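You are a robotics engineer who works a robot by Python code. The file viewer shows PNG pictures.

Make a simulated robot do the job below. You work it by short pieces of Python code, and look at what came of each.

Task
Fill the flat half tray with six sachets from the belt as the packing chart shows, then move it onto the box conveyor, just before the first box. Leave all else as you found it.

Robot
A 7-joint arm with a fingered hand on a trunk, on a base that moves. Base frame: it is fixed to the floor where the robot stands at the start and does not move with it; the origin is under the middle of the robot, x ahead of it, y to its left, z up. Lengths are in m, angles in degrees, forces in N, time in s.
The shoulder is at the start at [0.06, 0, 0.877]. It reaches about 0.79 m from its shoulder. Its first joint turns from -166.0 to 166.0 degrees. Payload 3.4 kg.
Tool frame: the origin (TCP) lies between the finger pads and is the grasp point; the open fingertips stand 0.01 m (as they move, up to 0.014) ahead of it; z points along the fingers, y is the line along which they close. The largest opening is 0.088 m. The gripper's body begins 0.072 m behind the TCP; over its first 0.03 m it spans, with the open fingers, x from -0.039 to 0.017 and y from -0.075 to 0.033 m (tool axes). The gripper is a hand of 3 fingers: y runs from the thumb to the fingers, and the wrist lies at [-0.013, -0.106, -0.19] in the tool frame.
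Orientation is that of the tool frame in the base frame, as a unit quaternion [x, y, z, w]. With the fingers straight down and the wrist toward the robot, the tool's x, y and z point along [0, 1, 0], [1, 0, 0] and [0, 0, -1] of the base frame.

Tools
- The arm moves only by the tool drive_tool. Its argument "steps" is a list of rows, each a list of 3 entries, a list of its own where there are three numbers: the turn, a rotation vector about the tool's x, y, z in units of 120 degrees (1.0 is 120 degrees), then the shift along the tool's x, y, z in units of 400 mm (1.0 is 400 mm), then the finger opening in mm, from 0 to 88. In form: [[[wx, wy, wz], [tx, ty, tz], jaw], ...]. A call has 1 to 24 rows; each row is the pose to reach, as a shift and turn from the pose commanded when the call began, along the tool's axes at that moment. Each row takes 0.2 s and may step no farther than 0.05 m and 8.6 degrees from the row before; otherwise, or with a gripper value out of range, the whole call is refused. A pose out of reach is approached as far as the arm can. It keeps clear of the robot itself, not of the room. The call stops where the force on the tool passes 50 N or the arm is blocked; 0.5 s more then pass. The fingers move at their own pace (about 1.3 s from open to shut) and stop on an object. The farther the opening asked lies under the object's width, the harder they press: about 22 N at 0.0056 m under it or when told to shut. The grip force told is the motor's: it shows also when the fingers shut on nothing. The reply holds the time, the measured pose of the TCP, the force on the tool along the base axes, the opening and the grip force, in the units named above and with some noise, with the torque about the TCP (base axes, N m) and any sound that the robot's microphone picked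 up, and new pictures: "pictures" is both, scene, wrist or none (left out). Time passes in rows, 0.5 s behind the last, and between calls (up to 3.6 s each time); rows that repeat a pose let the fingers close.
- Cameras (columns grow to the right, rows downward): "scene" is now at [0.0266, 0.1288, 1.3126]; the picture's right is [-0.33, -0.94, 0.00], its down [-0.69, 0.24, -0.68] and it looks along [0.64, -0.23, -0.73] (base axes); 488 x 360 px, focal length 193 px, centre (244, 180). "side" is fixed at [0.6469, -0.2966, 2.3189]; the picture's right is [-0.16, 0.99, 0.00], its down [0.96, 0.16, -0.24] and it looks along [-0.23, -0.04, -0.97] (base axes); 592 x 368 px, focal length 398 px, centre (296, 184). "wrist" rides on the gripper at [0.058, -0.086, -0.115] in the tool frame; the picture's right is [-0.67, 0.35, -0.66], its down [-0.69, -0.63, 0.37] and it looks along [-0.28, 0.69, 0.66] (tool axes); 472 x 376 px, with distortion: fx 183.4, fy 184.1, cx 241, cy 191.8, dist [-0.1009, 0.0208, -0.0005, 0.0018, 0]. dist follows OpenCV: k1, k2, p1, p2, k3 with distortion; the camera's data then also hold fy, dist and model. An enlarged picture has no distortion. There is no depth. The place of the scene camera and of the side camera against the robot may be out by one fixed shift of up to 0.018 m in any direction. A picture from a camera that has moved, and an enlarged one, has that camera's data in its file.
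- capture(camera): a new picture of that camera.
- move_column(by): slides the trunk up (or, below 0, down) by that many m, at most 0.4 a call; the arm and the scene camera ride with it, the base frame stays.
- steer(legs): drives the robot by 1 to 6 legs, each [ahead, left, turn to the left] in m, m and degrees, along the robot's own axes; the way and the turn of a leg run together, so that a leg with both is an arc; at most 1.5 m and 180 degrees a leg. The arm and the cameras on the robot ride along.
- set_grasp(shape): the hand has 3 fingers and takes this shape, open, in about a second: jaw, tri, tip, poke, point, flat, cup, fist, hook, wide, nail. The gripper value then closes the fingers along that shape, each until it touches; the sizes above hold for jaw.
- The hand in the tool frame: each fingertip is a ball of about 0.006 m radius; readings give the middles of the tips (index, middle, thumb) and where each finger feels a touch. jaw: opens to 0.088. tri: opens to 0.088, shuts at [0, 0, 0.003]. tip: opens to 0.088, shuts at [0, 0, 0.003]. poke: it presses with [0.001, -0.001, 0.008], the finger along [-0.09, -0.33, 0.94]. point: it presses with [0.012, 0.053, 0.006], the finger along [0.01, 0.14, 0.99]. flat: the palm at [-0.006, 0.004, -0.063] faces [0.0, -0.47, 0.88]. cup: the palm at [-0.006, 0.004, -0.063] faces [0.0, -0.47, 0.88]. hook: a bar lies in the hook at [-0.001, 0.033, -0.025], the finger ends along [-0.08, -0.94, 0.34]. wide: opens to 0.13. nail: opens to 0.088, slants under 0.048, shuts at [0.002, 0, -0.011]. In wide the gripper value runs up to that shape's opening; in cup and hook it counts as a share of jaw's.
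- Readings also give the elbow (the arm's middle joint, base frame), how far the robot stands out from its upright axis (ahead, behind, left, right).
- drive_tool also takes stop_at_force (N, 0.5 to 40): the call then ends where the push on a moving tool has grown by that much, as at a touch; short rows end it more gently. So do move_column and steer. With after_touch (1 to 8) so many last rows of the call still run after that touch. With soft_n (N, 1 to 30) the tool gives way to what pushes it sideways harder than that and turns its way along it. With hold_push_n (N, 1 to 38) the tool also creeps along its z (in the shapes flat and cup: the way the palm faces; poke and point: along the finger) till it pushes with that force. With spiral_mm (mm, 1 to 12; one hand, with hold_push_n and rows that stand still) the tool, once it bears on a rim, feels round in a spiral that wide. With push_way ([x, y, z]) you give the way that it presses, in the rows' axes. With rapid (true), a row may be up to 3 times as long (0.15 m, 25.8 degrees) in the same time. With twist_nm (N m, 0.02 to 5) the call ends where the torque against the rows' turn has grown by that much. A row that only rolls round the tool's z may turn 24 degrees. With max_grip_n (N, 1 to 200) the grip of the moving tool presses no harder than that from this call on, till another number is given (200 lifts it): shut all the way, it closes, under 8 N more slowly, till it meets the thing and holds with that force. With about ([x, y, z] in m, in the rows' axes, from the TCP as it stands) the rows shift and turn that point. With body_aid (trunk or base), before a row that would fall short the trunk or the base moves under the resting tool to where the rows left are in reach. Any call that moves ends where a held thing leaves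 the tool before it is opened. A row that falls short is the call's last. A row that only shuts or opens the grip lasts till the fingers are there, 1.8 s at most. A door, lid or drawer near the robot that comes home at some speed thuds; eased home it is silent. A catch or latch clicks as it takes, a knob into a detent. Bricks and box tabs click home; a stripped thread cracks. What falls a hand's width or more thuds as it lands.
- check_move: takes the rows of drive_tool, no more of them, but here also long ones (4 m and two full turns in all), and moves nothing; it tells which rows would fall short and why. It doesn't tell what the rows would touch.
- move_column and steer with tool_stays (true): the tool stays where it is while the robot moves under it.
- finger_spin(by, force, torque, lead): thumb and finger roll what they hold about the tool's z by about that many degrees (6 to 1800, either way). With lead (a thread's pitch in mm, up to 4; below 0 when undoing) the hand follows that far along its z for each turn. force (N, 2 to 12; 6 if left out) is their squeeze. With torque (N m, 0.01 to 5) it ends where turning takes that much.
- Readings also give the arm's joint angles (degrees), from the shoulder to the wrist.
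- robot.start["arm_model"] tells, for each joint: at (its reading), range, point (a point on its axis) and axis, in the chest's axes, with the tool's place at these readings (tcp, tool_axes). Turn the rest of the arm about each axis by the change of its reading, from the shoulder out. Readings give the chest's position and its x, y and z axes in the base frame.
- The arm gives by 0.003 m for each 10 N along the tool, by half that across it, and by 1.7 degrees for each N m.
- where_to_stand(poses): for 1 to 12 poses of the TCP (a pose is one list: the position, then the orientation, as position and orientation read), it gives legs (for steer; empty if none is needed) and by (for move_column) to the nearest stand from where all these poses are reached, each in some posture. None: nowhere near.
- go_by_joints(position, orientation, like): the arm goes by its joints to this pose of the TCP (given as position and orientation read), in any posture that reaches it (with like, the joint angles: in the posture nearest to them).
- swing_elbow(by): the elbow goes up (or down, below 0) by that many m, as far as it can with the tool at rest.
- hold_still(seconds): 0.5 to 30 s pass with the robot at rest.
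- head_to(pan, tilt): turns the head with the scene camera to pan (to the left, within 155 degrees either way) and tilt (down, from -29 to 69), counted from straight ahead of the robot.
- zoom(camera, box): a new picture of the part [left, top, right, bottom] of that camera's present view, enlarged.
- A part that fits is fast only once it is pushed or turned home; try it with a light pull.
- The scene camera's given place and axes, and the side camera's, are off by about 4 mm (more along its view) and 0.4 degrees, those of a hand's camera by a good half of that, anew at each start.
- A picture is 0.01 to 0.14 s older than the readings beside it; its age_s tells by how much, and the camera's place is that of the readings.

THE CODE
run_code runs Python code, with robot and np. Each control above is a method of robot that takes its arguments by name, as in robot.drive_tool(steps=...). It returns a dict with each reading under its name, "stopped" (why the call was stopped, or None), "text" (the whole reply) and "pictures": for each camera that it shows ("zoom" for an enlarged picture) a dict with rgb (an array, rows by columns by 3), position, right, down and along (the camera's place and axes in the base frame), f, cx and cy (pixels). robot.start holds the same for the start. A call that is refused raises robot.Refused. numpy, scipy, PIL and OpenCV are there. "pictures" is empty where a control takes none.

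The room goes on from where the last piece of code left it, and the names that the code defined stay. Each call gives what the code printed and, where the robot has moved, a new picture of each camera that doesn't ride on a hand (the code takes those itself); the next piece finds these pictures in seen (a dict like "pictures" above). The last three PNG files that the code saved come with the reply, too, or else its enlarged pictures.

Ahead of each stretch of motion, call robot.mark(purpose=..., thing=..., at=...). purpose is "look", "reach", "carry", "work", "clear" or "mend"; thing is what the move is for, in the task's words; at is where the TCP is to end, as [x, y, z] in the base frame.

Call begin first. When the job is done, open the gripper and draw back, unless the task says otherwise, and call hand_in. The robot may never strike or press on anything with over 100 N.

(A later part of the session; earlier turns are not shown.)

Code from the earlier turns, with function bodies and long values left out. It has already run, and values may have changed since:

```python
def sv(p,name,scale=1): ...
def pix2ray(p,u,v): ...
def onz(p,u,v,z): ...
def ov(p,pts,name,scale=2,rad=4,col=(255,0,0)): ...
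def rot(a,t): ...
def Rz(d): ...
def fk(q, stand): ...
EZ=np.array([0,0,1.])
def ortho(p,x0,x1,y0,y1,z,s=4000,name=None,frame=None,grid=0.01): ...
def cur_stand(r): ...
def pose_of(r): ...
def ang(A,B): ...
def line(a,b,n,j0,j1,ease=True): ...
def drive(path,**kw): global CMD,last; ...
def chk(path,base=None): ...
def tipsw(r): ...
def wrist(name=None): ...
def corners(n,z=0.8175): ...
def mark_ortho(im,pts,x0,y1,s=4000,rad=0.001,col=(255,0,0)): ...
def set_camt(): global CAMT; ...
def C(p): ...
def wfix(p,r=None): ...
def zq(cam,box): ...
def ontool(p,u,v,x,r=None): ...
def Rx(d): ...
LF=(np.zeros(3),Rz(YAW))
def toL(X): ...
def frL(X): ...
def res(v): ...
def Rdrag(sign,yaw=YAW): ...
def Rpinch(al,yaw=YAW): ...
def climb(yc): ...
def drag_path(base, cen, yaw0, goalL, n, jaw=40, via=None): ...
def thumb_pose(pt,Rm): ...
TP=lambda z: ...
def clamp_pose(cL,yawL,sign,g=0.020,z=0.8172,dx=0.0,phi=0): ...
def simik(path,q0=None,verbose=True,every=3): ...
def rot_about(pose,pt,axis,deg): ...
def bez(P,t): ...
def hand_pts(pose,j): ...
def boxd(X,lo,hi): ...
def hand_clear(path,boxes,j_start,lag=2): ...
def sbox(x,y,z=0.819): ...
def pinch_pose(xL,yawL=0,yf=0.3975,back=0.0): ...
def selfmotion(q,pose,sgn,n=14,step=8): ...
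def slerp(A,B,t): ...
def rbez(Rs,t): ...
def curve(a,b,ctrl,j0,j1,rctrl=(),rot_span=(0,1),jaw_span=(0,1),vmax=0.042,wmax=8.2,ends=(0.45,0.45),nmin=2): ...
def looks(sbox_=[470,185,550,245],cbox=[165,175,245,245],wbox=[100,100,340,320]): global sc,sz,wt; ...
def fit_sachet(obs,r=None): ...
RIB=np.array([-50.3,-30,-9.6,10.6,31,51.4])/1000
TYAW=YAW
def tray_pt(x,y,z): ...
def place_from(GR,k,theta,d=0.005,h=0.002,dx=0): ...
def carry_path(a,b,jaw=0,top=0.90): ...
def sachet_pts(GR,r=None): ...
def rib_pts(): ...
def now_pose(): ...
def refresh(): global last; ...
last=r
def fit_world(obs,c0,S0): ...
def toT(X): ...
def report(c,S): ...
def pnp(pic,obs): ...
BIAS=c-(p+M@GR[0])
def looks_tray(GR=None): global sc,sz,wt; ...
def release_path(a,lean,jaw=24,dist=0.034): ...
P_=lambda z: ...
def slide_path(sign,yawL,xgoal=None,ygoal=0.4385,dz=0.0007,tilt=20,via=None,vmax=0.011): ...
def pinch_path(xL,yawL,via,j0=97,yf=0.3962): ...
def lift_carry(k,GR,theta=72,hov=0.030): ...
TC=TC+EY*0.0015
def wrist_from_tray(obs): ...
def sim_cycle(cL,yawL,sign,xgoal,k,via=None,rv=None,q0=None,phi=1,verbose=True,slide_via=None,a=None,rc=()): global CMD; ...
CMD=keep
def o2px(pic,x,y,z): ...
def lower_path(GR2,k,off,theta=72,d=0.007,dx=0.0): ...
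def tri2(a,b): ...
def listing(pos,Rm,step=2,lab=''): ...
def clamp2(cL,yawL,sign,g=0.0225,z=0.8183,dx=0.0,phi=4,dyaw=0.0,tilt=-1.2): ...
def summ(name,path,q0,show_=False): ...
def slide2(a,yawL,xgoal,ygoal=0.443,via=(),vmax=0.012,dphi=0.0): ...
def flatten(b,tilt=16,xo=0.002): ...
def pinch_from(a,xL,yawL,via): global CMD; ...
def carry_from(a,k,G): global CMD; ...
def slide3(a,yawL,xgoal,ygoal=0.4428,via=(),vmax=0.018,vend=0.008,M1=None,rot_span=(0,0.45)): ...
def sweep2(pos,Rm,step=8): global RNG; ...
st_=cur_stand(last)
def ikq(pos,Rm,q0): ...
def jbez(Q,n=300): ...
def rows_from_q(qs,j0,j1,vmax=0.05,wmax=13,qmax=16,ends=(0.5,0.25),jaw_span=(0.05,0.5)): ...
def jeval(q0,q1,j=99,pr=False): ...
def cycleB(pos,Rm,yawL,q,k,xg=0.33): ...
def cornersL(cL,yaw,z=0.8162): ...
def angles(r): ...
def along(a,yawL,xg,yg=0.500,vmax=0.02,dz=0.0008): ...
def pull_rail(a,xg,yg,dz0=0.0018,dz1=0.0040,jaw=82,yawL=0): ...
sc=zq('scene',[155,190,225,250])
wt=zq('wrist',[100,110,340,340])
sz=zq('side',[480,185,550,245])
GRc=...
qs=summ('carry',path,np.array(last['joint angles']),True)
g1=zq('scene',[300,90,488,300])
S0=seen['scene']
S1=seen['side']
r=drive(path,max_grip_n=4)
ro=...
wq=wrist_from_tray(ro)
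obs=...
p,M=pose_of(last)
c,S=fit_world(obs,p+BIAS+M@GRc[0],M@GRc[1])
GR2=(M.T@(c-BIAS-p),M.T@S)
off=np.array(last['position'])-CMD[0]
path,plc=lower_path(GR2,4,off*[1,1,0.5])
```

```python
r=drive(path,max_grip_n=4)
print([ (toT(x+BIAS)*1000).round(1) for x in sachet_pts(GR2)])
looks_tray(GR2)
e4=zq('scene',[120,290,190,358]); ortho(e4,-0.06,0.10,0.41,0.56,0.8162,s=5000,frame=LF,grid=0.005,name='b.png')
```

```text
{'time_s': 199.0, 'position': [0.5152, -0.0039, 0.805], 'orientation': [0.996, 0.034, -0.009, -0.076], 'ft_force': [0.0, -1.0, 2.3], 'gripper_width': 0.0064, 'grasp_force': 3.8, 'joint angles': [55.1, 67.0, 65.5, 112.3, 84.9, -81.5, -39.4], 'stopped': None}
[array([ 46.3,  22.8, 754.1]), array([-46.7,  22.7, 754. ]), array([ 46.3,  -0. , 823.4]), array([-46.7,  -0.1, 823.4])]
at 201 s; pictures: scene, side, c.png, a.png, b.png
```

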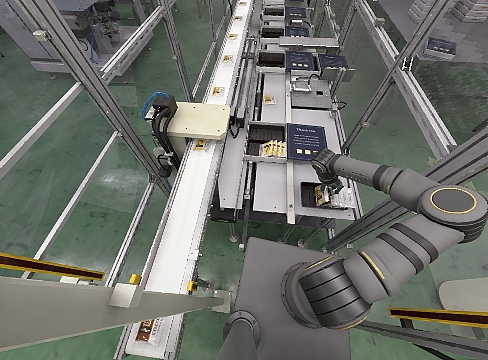

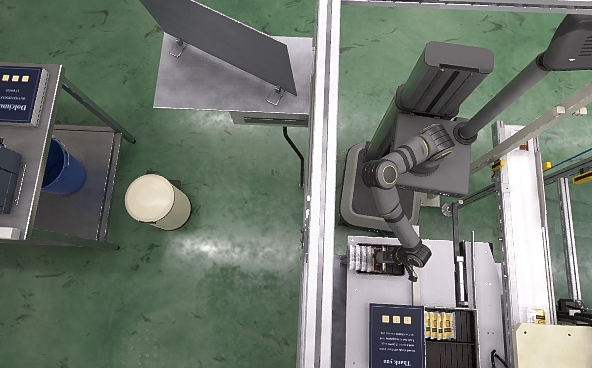

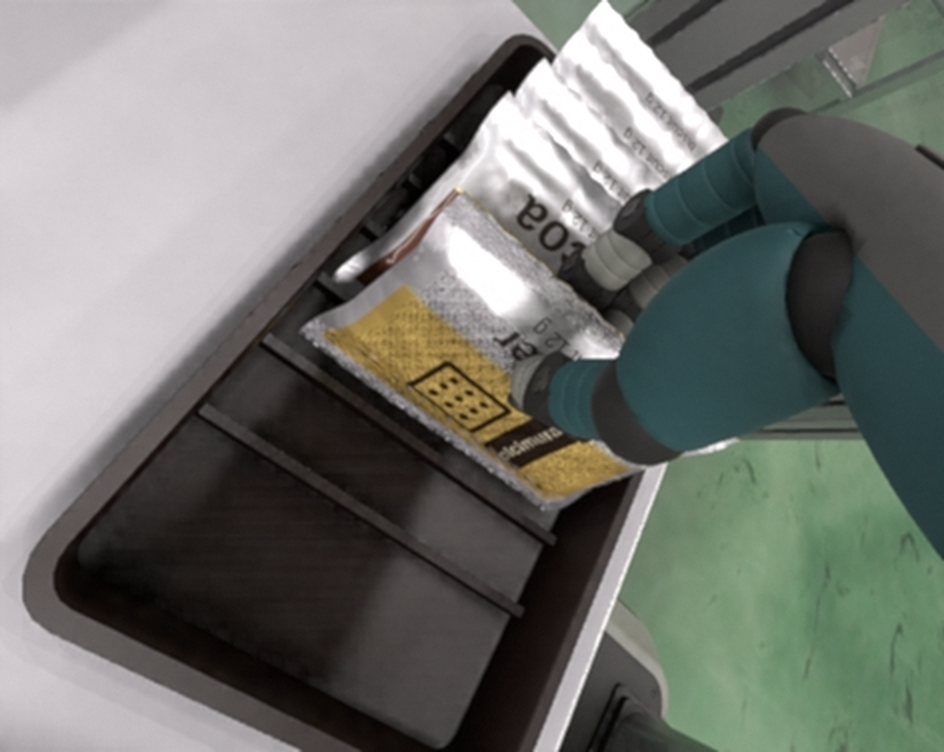

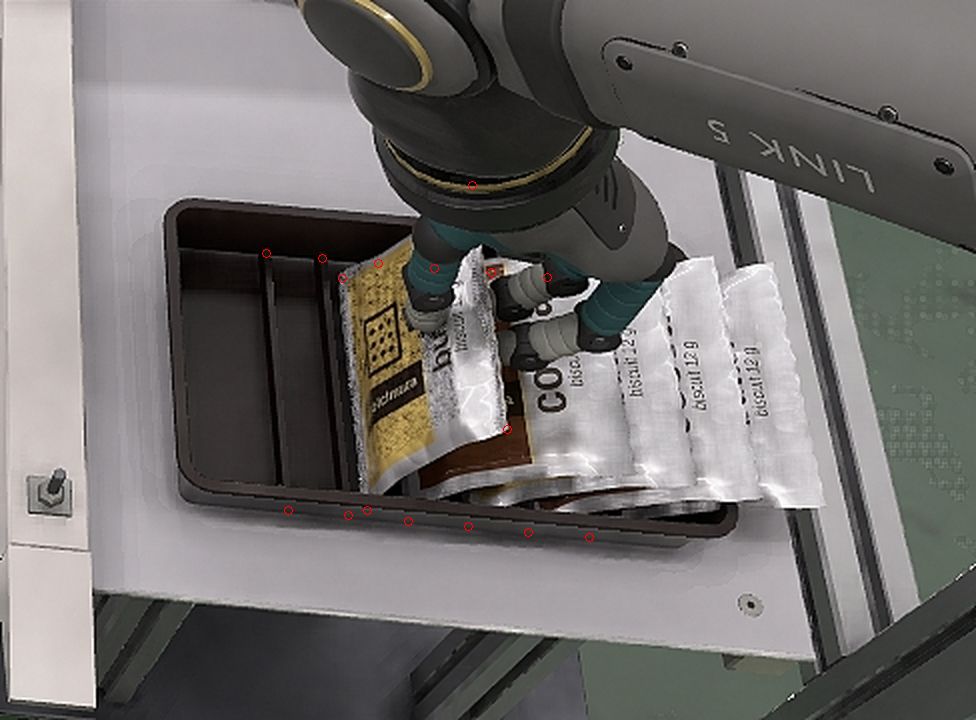

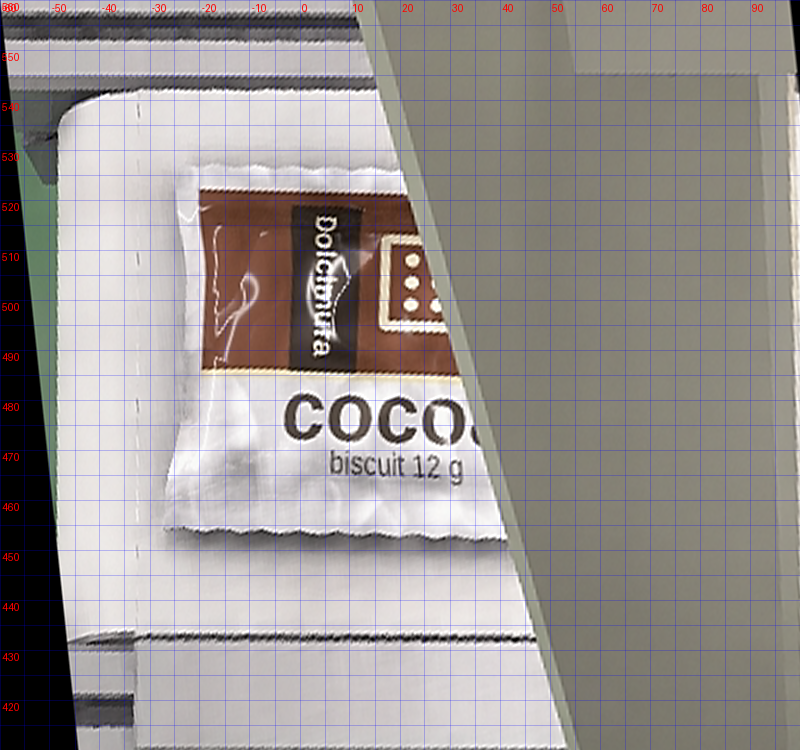

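```python
print(last['text'][:600])
sz=zq('side',[345,235,420,282]); ov(C(sz),rib_pts(),'b.png')
wz_=zq('wrist',[150,130,260,240]); sv(wz_,'c.png',2)
s5=zq('scene',[315,190,355,215]); sv(s5,'a.png',2)
```

```text
time_s: 199.0
position: [0.5152, -0.0039, 0.805]
orientation: [0.996, 0.034, -0.009, -0.076]
ft_force: [0.0, -1.0, 2.3]
ft_torque: [0.03, 0.01, 0.01]
gripper_width: 0.0064
grasp_force: 3.8
shape: wide
fingertips: [[0.0059, 0.0072, 0.0025], [-0.009, 0.0087, 0.0034], [-0.0002, -0.011, 0.002]]
touch: [[0.0056, 0.0032, 0.0029], [-0.0091, 0.0039, 0.0018], [0.0003, -0.0065, 0.0024]]
joint angles: [55.1, 67.0, 65.5, 112.3, 84.9, -81.5, -39.4]
elbow: [0.2954, -0.1095, 1.1576]
joints allow a turn about the tool's z of: [270.0, -280.0]
trunk travel left (down, up): [-0.543, 0.047]
robot x, y, heading: [
at 206 s; pictures: b.png, c.png, a.png
```

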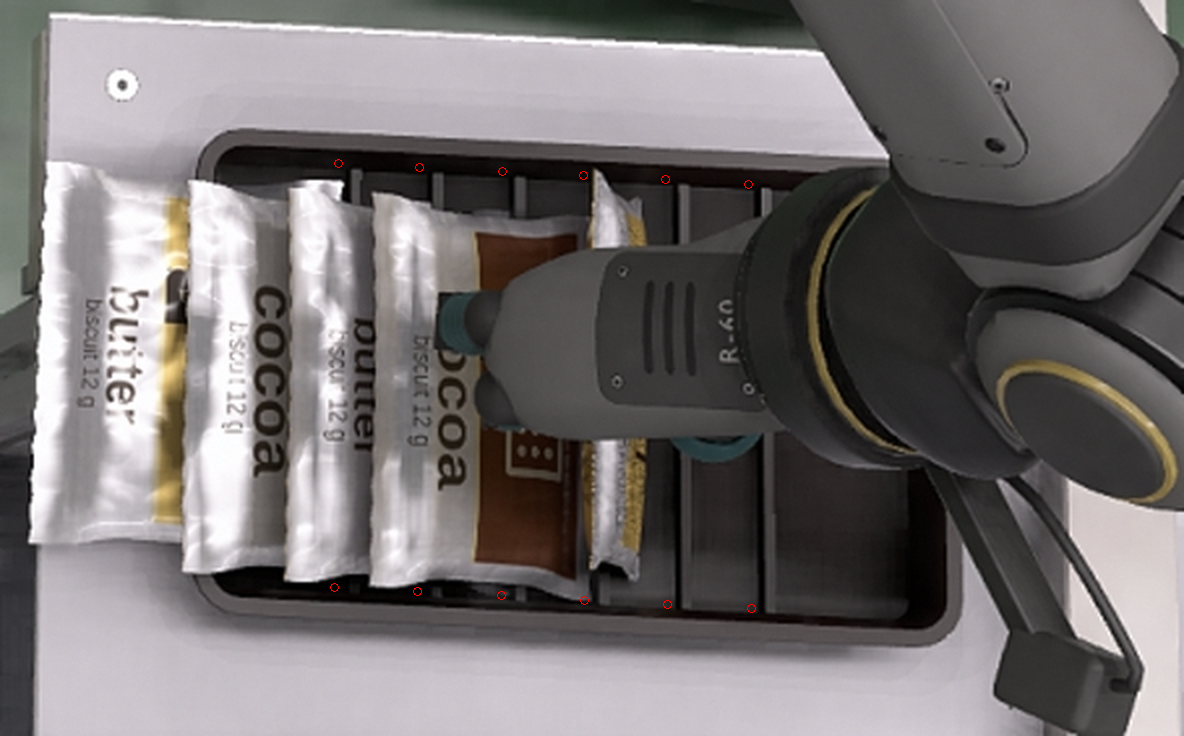

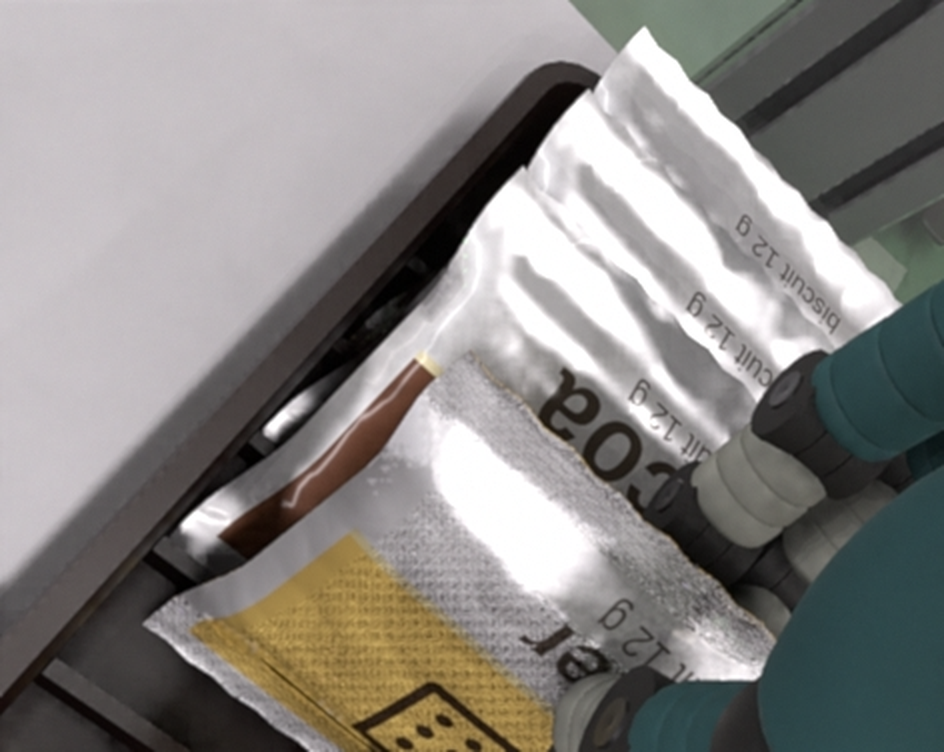

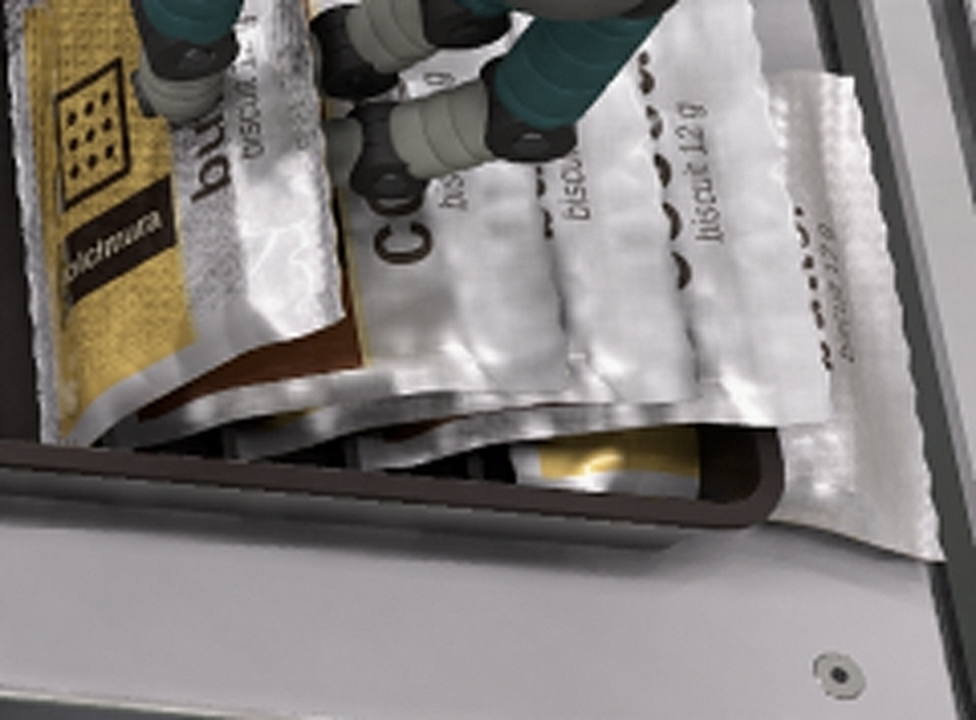

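```python
s5=zq('scene',[330,180,370,215]); sv(s5,'a.png',2)
sz=zq('side',[340,238,385,278]); sv(sz,'b.png',2)
wz_=zq('wrist',[180,110,300,210]); sv(wz_,'c.png',2)
```

```text
at 210 s; pictures: a.png, b.png, c.png
```

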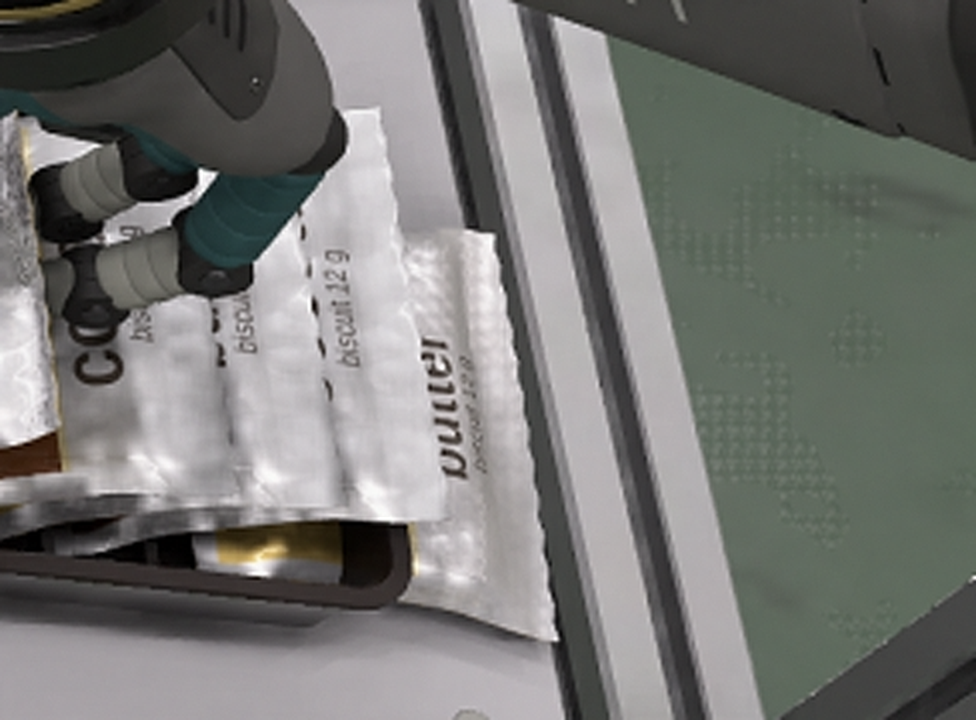

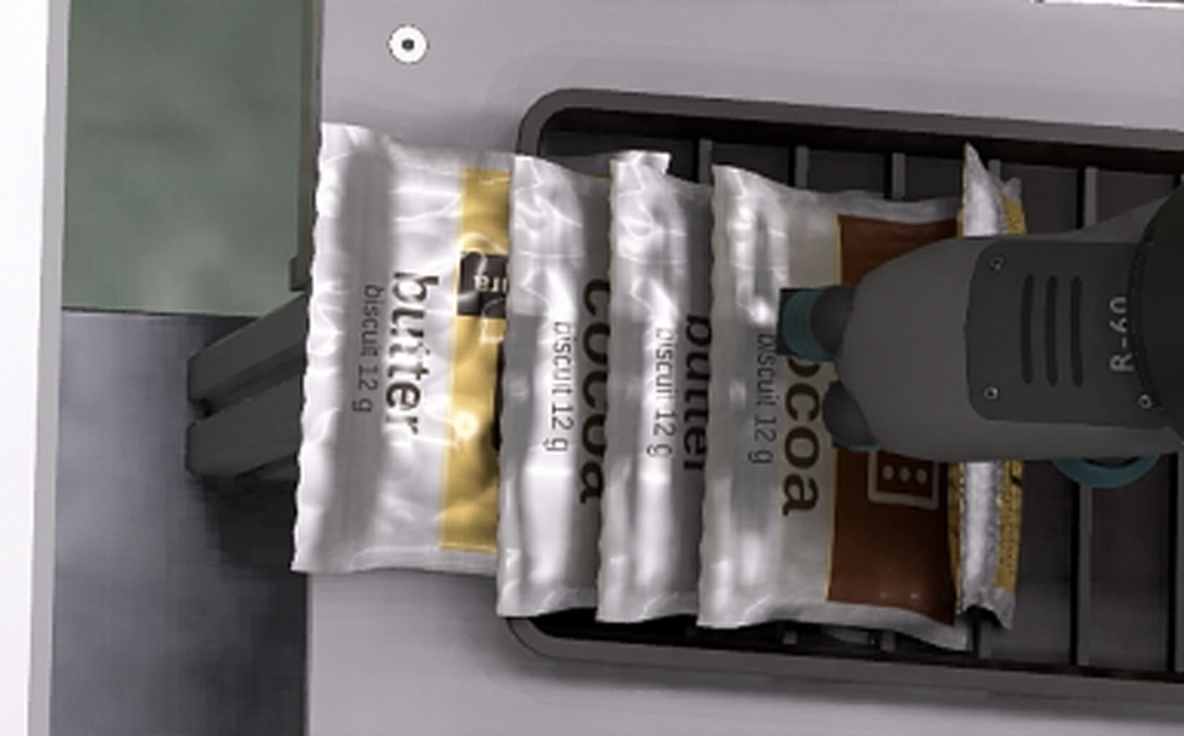

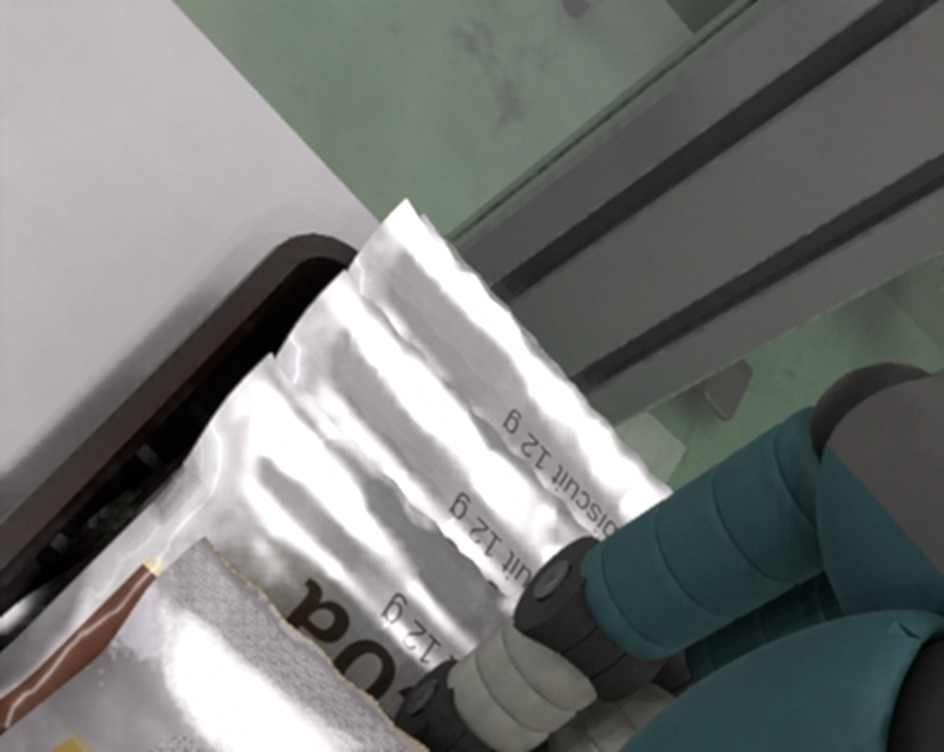

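```python
r=robot.hold_still(seconds=1.0); last=r; print(r['text'][:560])
def tray_look(name='b.png',z=0.7587):
    global sz
    sz=zq('side',[335,230,420,283]); TF=(np.r_[TC[:2],0],Rz(TYAW+90))
    return ortho(sz,-0.17,0.13,-0.085,0.085,z,s=4500,frame=TF,grid=0.01,name=name)
tray_look()
s5=zq('scene',[320,175,372,218]); sv(s5,'a.png',2)
```

```text
time_s: 215.0
position: [0.515, -0.0038, 0.8048]
orientation: [0.996, 0.034, -0.009, -0.076]
ft_force: [-0.3, 0.7, 0.3]
mean force: [-0.12, -0.11, 0.71]
ft_torque: [-0.01, 0.0, 0.04]
gripper_width: 0.0065
grasp_force: 4.2
shape: wide
fingertips: [[0.0059, 0.0072, 0.0025], [-0.009, 0.0087, 0.0034], [-0.0002, -0.011, 0.002]]
touch: [[0.0058, 0.0035, 0.0032], [-0.0088, 0.0032, 0.0019], [0.0003, -0.0062, 0.0028]]
joint angles: [55.2, 67.0, 65.5, 112.4, 85.0, -81.5, -39.4]
elbow: [0.2954, -0.1095, 1.1576]
trunk travel left (down, up): [-0.543, 0.047]
robot x,
at 216 s; pictures: scene, side, b.png, a.png
```

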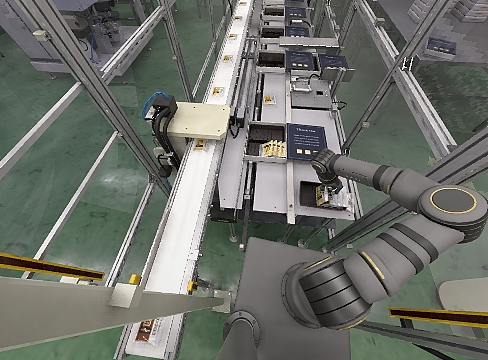

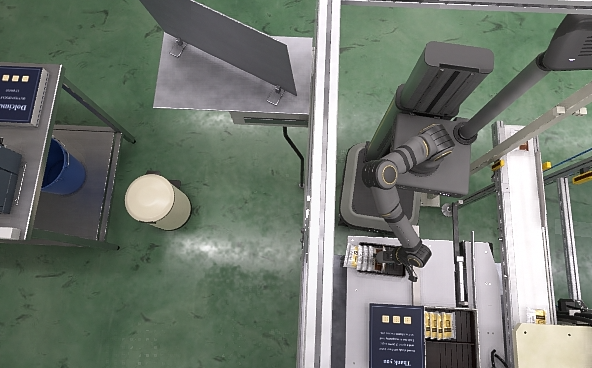

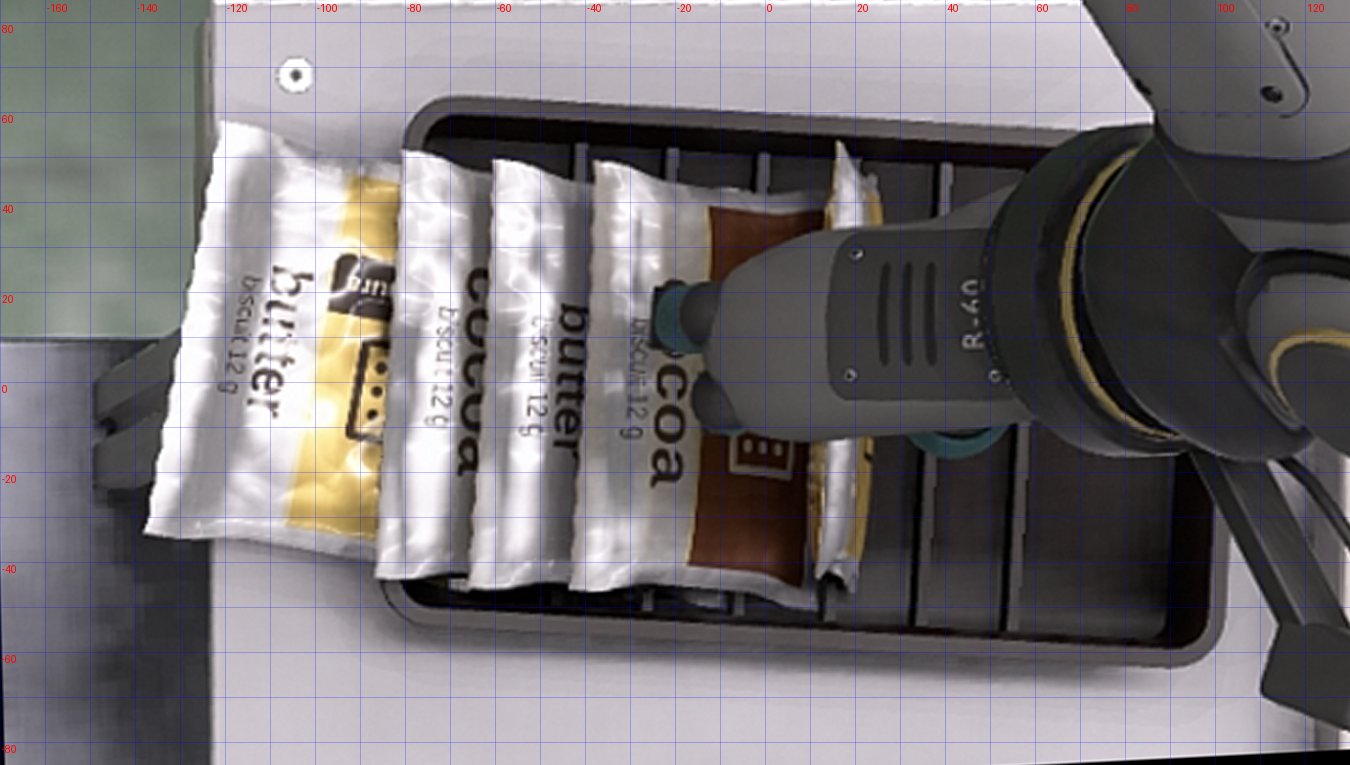

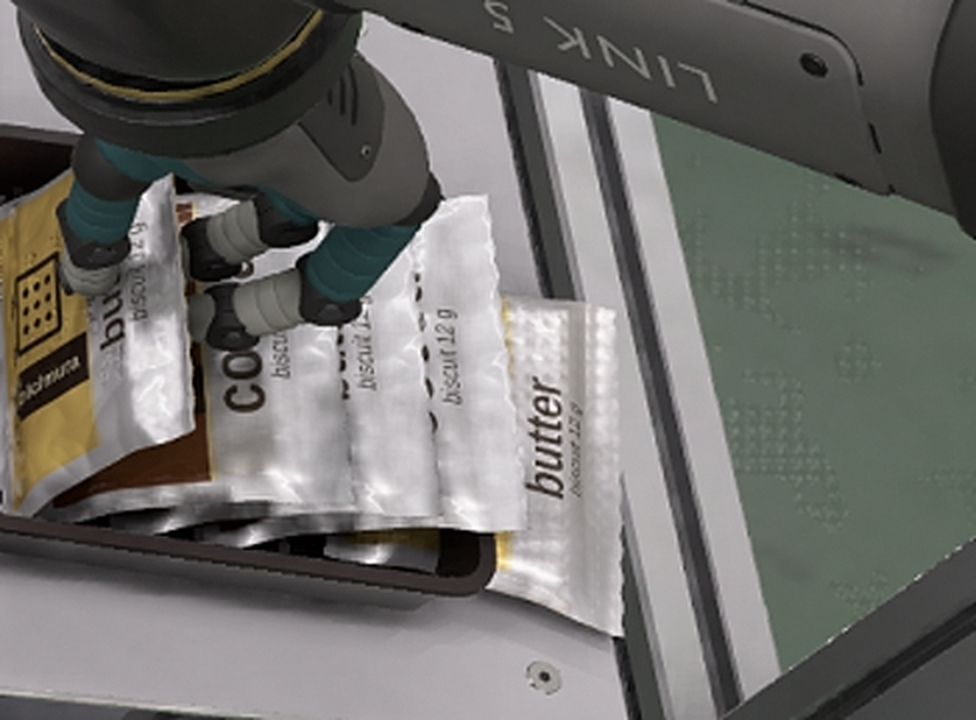

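```python
st_=cur_stand(last); TY=Rz(TYAW)@np.array([0,1.,0]); TX=Rz(TYAW)@np.array([1.,0,0])
BB=np.array([-0.0027,0.0027,0.0012])   # true - commanded near the tray
def edge_pose(x,ymid,z,al,yaw):
    Rm=Rpinch(al,TYAW+yaw); return (tray_pt(x,ymid,z)-Rm[:,2]*0.003-BB,Rm)
a0=(CMD[0]+TY*0.0045+EZ*0.0015,rot(EZ,np.radians(-1.5))@CMD[1])
rel=[(a0[0],a0[1],0)]+release_path(a0,68,22)
pre=edge_pose(-0.011,-0.144,0.760,53,-8); wait=edge_pose(-0.008,-0.1225,0.7575,45,-8)
a=rel[-1][:2]
sw=curve(a,pre,[tray_pt(0,-0.04,0.875),tray_pt(-0.01,-0.152,0.872)],22,40,vmax=0.036,wmax=7,ends=(0.7,0.45))
ent=line(pre,wait,3,40,40)
path=rel+sw+ent
qs=summ('catch',path,np.array(last['joint angles']))
ey=min(fk(q,st_)[2][3][1] for q in qs); wy=min(fk(q,st_)[2][5][1] for q in qs); print(len(path),'elbow y',ey,'wrist y',wy)
txt=chk(path); print(txt)
# post bearing from the wrist and scene pictures
for pic,px in ((wt,(600/2,35/2)),(wt,(820/2,85/2))):
    d=pix2ray(pic,*px); d=d[1] if isinstance(d,tuple) else d; print('post edge ray',pic['position'][:2].round(3),(d[:2]/np.linalg.norm(d[:2])).round(3))
if ey>-0.215 and wy>-0.195 and 'every row' in txt:
    robot.mark(purpose='mend',thing='butter sachet 1, squeezed out through the tray wall: catch it at the table edge',at=wait[0].tolist())
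    r=drive(path,max_grip_n=4,pictures=None) if False else drive(path,max_grip_n=4)
    print(r['text'][:520]); print('tips T',[ (toT(t)*1000).round(1) for t in tipsw(r)])
tray_look(); wt=zq('wrist',[100,110,340,340]); ov(wt,tipsw(last),'c.png')
s5=zq('scene',[300,165,385,230]); ov(C(s5),tipsw(last),'a.png')
```

```text
catch 15 end [ 79.  87.  70.  84. 104. -70. -87.] lim 31 err 0.0000 pole 0.251 self 0.048 dq 9
15 elbow y -0.1769309507302906 wrist y -0.19040719652193783
every row is in reach
fingertips at the last pose, as now bent (base frame): [[0.526, -0.134, 0.751], [0.512, -0.134, 0.751], [0.522, -0.122, 0.765]]
post edge ray [0.57  0.065] [-0.041 -0.999]
post edge ray [0.57  0.065] [-0.323 -0.946]
{'time_s': 224.3, 'position': [0.5197, -0.1312, 0.7577], 'orientation': [0.924, -0.012, 0.006, -0.383], 'ft_force': [0.1, 1.1, 0.1], 'gripper_width': 0.0383, 'grasp_force': 0.0, 'joint angles': [78.7, 86.6, 69.1, 84.1, 104.3, -69.1, -87.7], 'stopped': None}
time_s: 224.3
position: [0.5197, -0.1312, 0.7577]
orientation: [0.924, -0.012, 0.006, -0.383]
ft_force: [0.1, 1.1, 0.1]
ft_torque: [0.0, 0.01, 0.01]
gripper_width: 0.0383
grasp_force: 0.0
shape: wide
fingertips: [[0.005, 0.0261, 0.0041], [-0.0098, 0.0264, 0.0033], [-0.0014, -0.0257, 0.0033]]
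joint angles: [78.7, 86.6, 69.1, 84.1, 104.3, -69.1, -87.7]
elbow: [0.2108, -0.1777, 1.0726]
joints allow a turn about the tool's z of: [50.0, -70.0]
trunk travel left (down, up): [-0.543, 0.047]
robot x, y, heading: [0.0706, 0
tips T [array([  -4.8, -143.2,  736.3]), array([ -19.5, -142. ,  736.7]), array([  -6.3, -106.6,  773.5])]
at 225 s; pictures: scene, side, b.png, c.png, a.png
```

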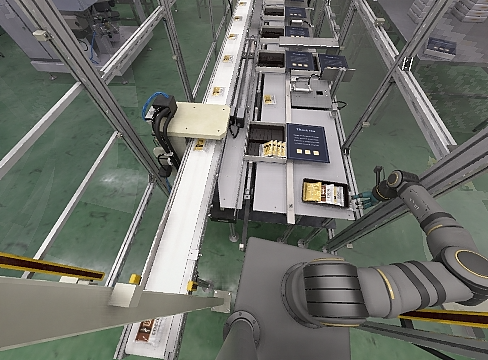

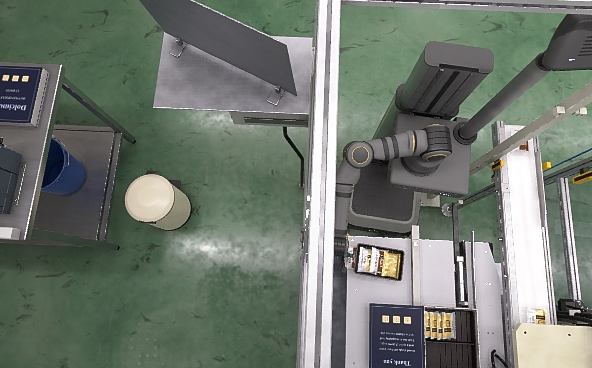

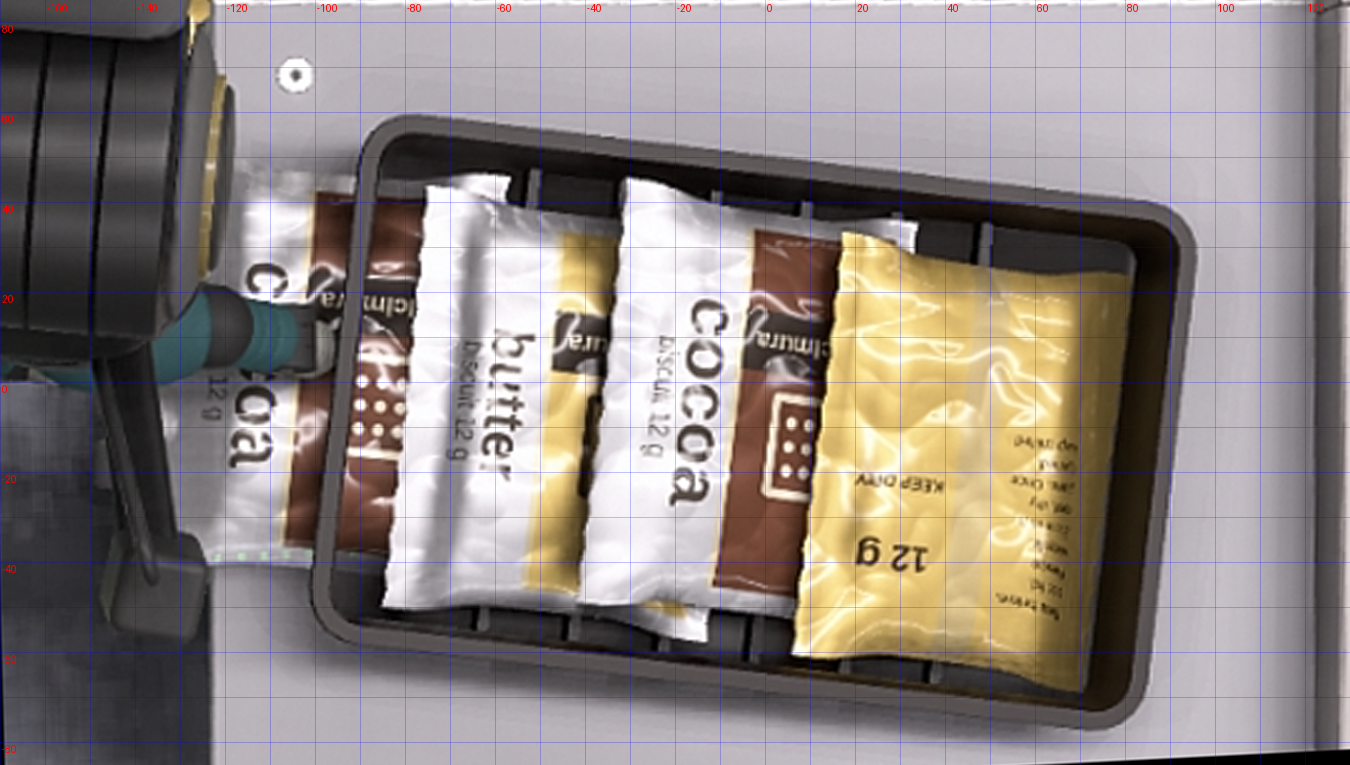

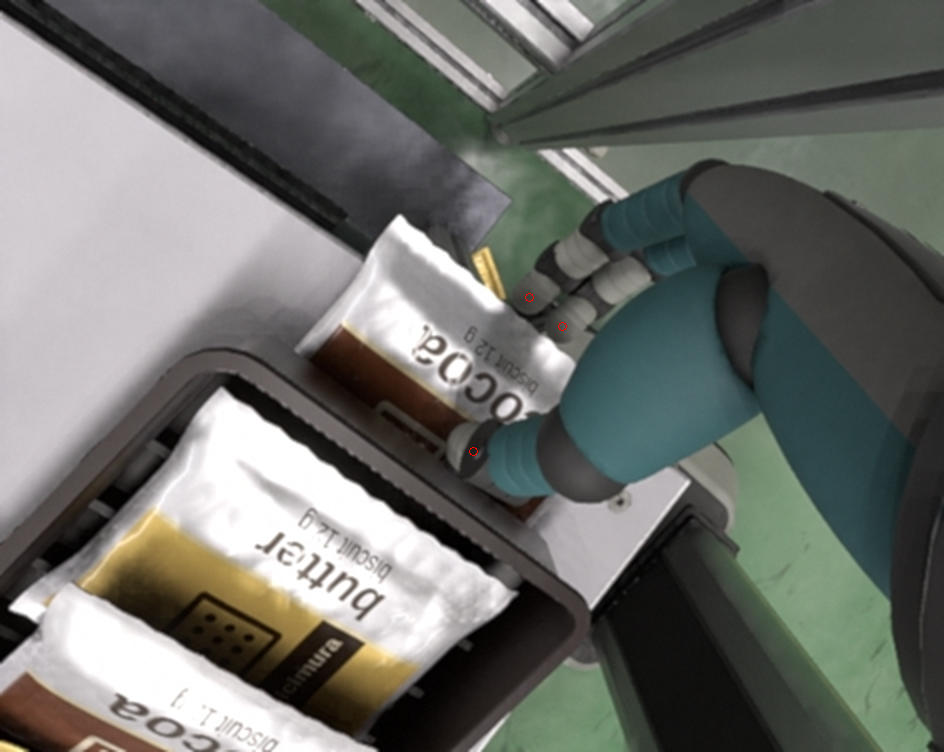

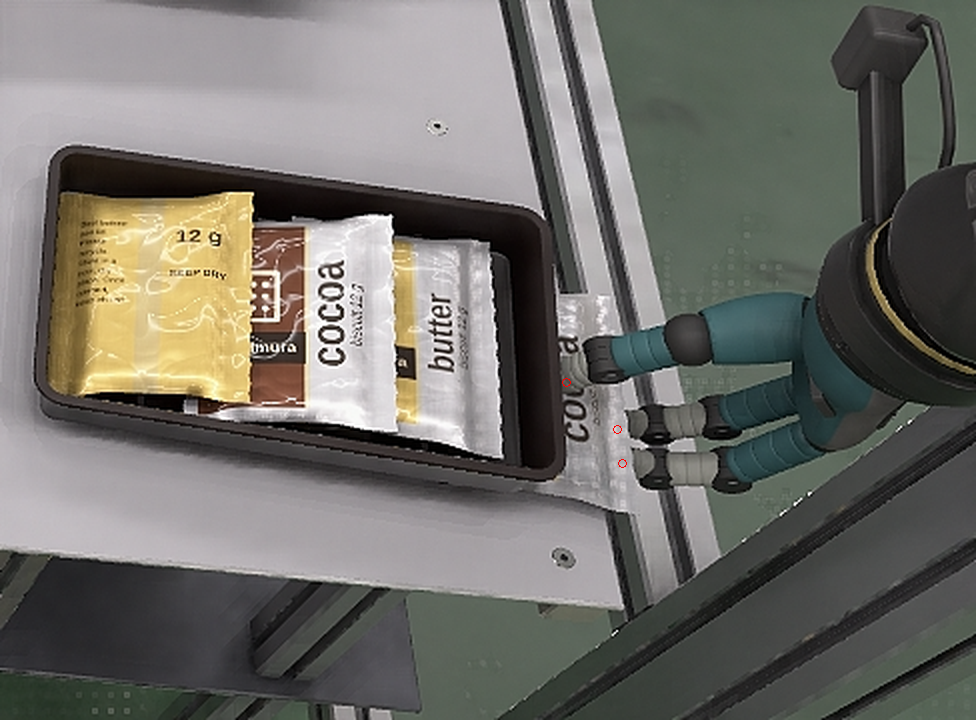

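```python
p1=CMD[0]+TY*0.003
robot.mark(purpose='mend',thing='cocoa sachet 2, stuck in the tray wall: hold it',at=p1.tolist())
r=drive([(p1,CMD[1],30),(p1,CMD[1],8),(p1,CMD[1],8)],max_grip_n=3)
print(r['text'][:620]); print('tips T',[ (toT(t)*1000).round(1) for t in tipsw(r)],angles(r))
tray_look(); wt=zq('wrist',[100,90,340,340]); ov(wt,tipsw(last),'c.png')
wz_=zq('wrist',[190,150,290,240]); sv(wz_,'a.png',2)
wfull=wrist(); sfl=zq('scene',[280,190,400,290]); sdl=zq('side',[320,205,380,290])
```

```text
{'time_s': 226.5, 'position': [0.5201, -0.1275, 0.758], 'orientation': [0.924, -0.012, 0.007, -0.383], 'ft_force': [-0.5, -0.8, -0.4], 'gripper_width': 0.0252, 'grasp_force': 2.5, 'joint angles': [78.7, 86.5, 69.0, 84.9, 104.2, -68.8, -87.0], 'stopped': None}
time_s: 226.5
position: [0.5201, -0.1275, 0.758]
orientation: [0.924, -0.012, 0.007, -0.383]
ft_force: [-0.5, -0.8, -0.4]
mean force: [0.14, -0.69, -0.1]
ft_torque: [-0.02, 0.01, 0.04]
gripper_width: 0.0252
grasp_force: 2.5
shape: wide
fingertips: [[0.0054, 0.0145, 0.0029], [-0.0104, 0.0191, 0.0029], [0.0, -0.0156, 0.0011]]
touch: [-, [-0.0127, 0.017, 0.0102], -]
joint angles: [78.7, 86.5, 69.0, 84.9, 104.2, -68.8, -87.0]
elbow: [0.2118, -0.1754, 1.0729]
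joints allow a turn about the tool's z of: [60.0, -70.0]
trunk travel left (down, up): [-0.543, 0.047]
robot x, y, heading: [0.0706, 0.0724, -0.0]
stands out: [0
tips T [array([  -2.6, -132.4,  745.7]), array([ -18.6, -133.4,  742.4]), array([  -5.2, -111.8,  768.3])] [None, (28, 0.7387), None]
at 229 s; pictures: scene, side, b.png, c.png, a.png
```

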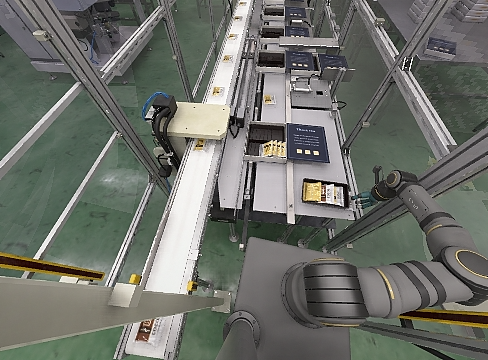

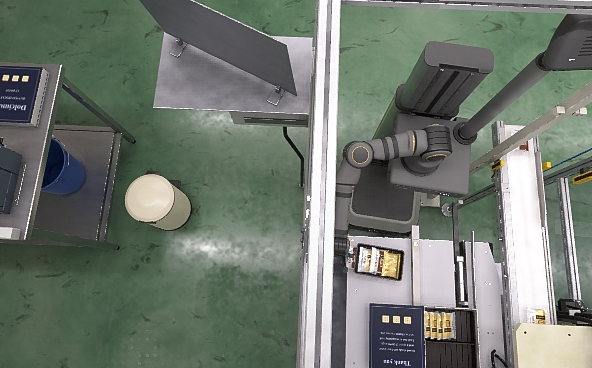

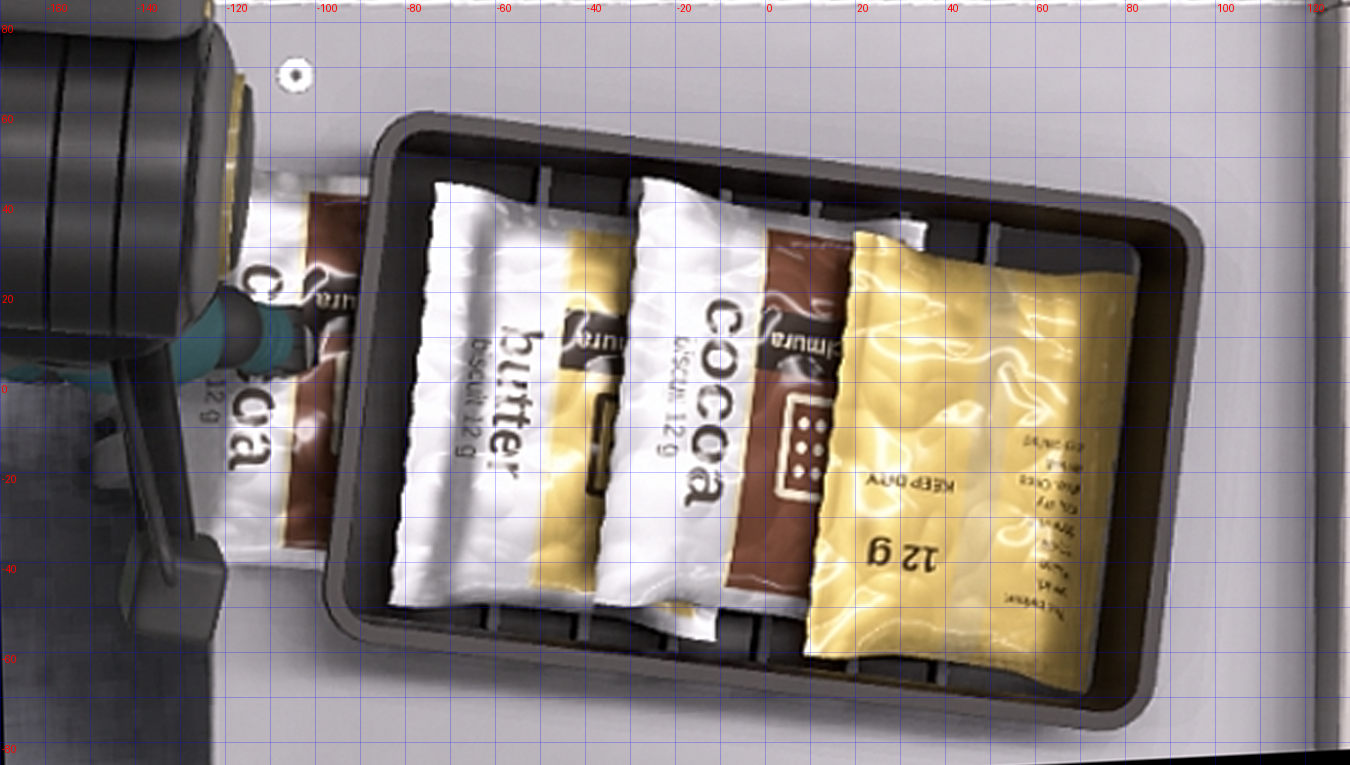

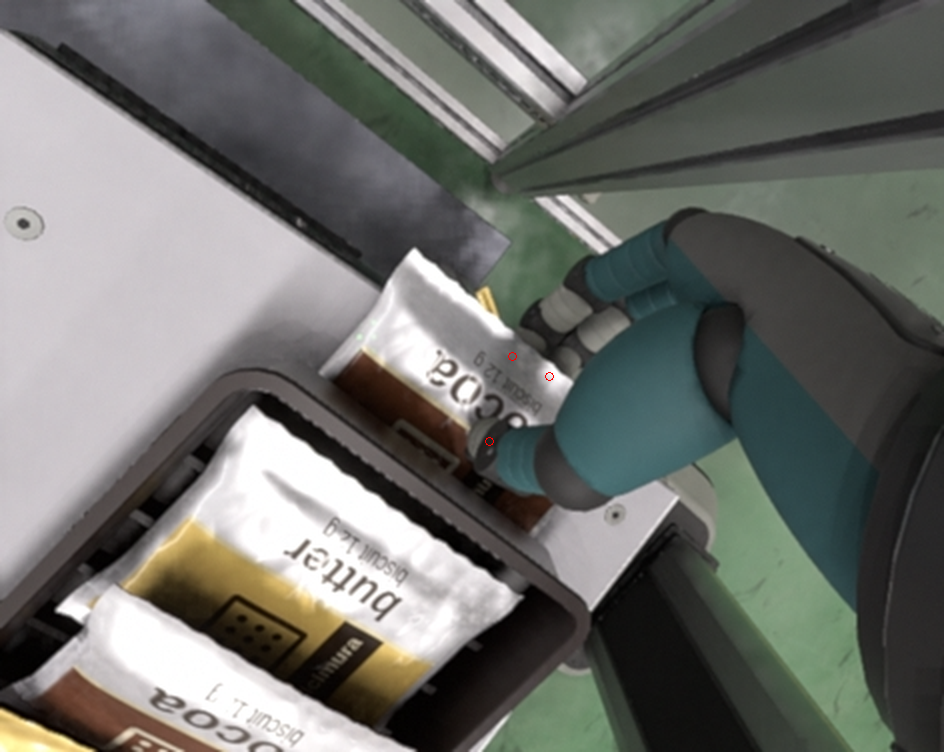

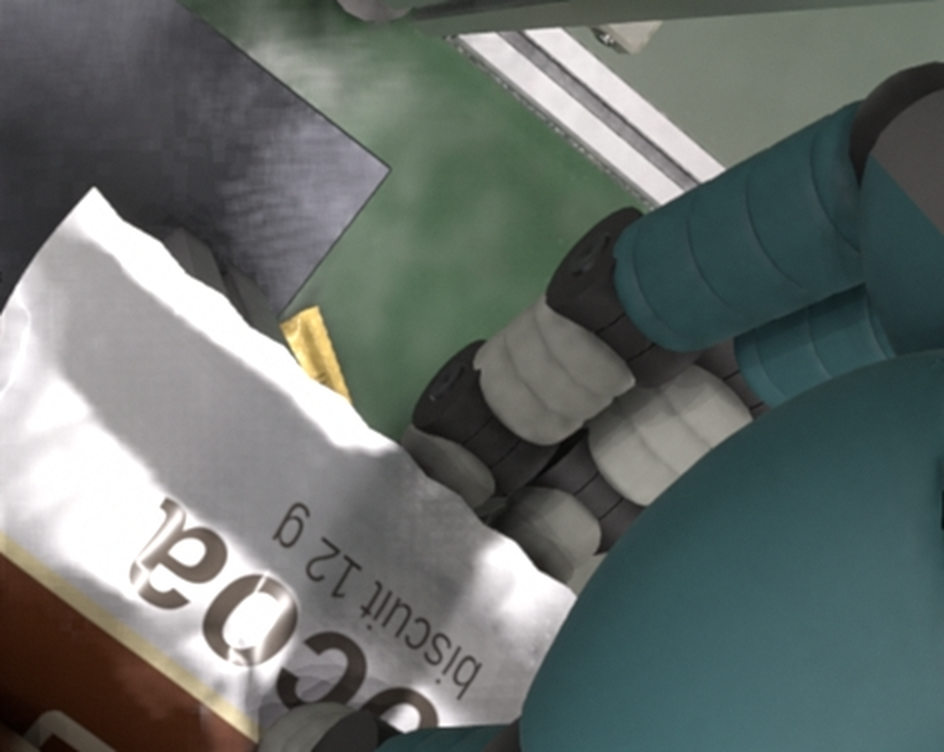

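```python
sv(wfull,'a.png',2); sv(sfl,'b.png',2); sv(sdl,'c.png',2)
print(onz(wz_,310/2,340/2,0.005),onz(wz_,318/2,306/2,0.005),onz(wz_,280/2,324/2,0.005),onz(wz_,349/2,398/2,0.005))
```

```text
[ 0.3954 -0.1014  0.005 ] [ 0.4061 -0.1196  0.005 ] [ 0.4152 -0.0964  0.005 ] [ 0.3533 -0.0914  0.005 ]
at 229 s; pictures: a.png, b.png, c.png
```

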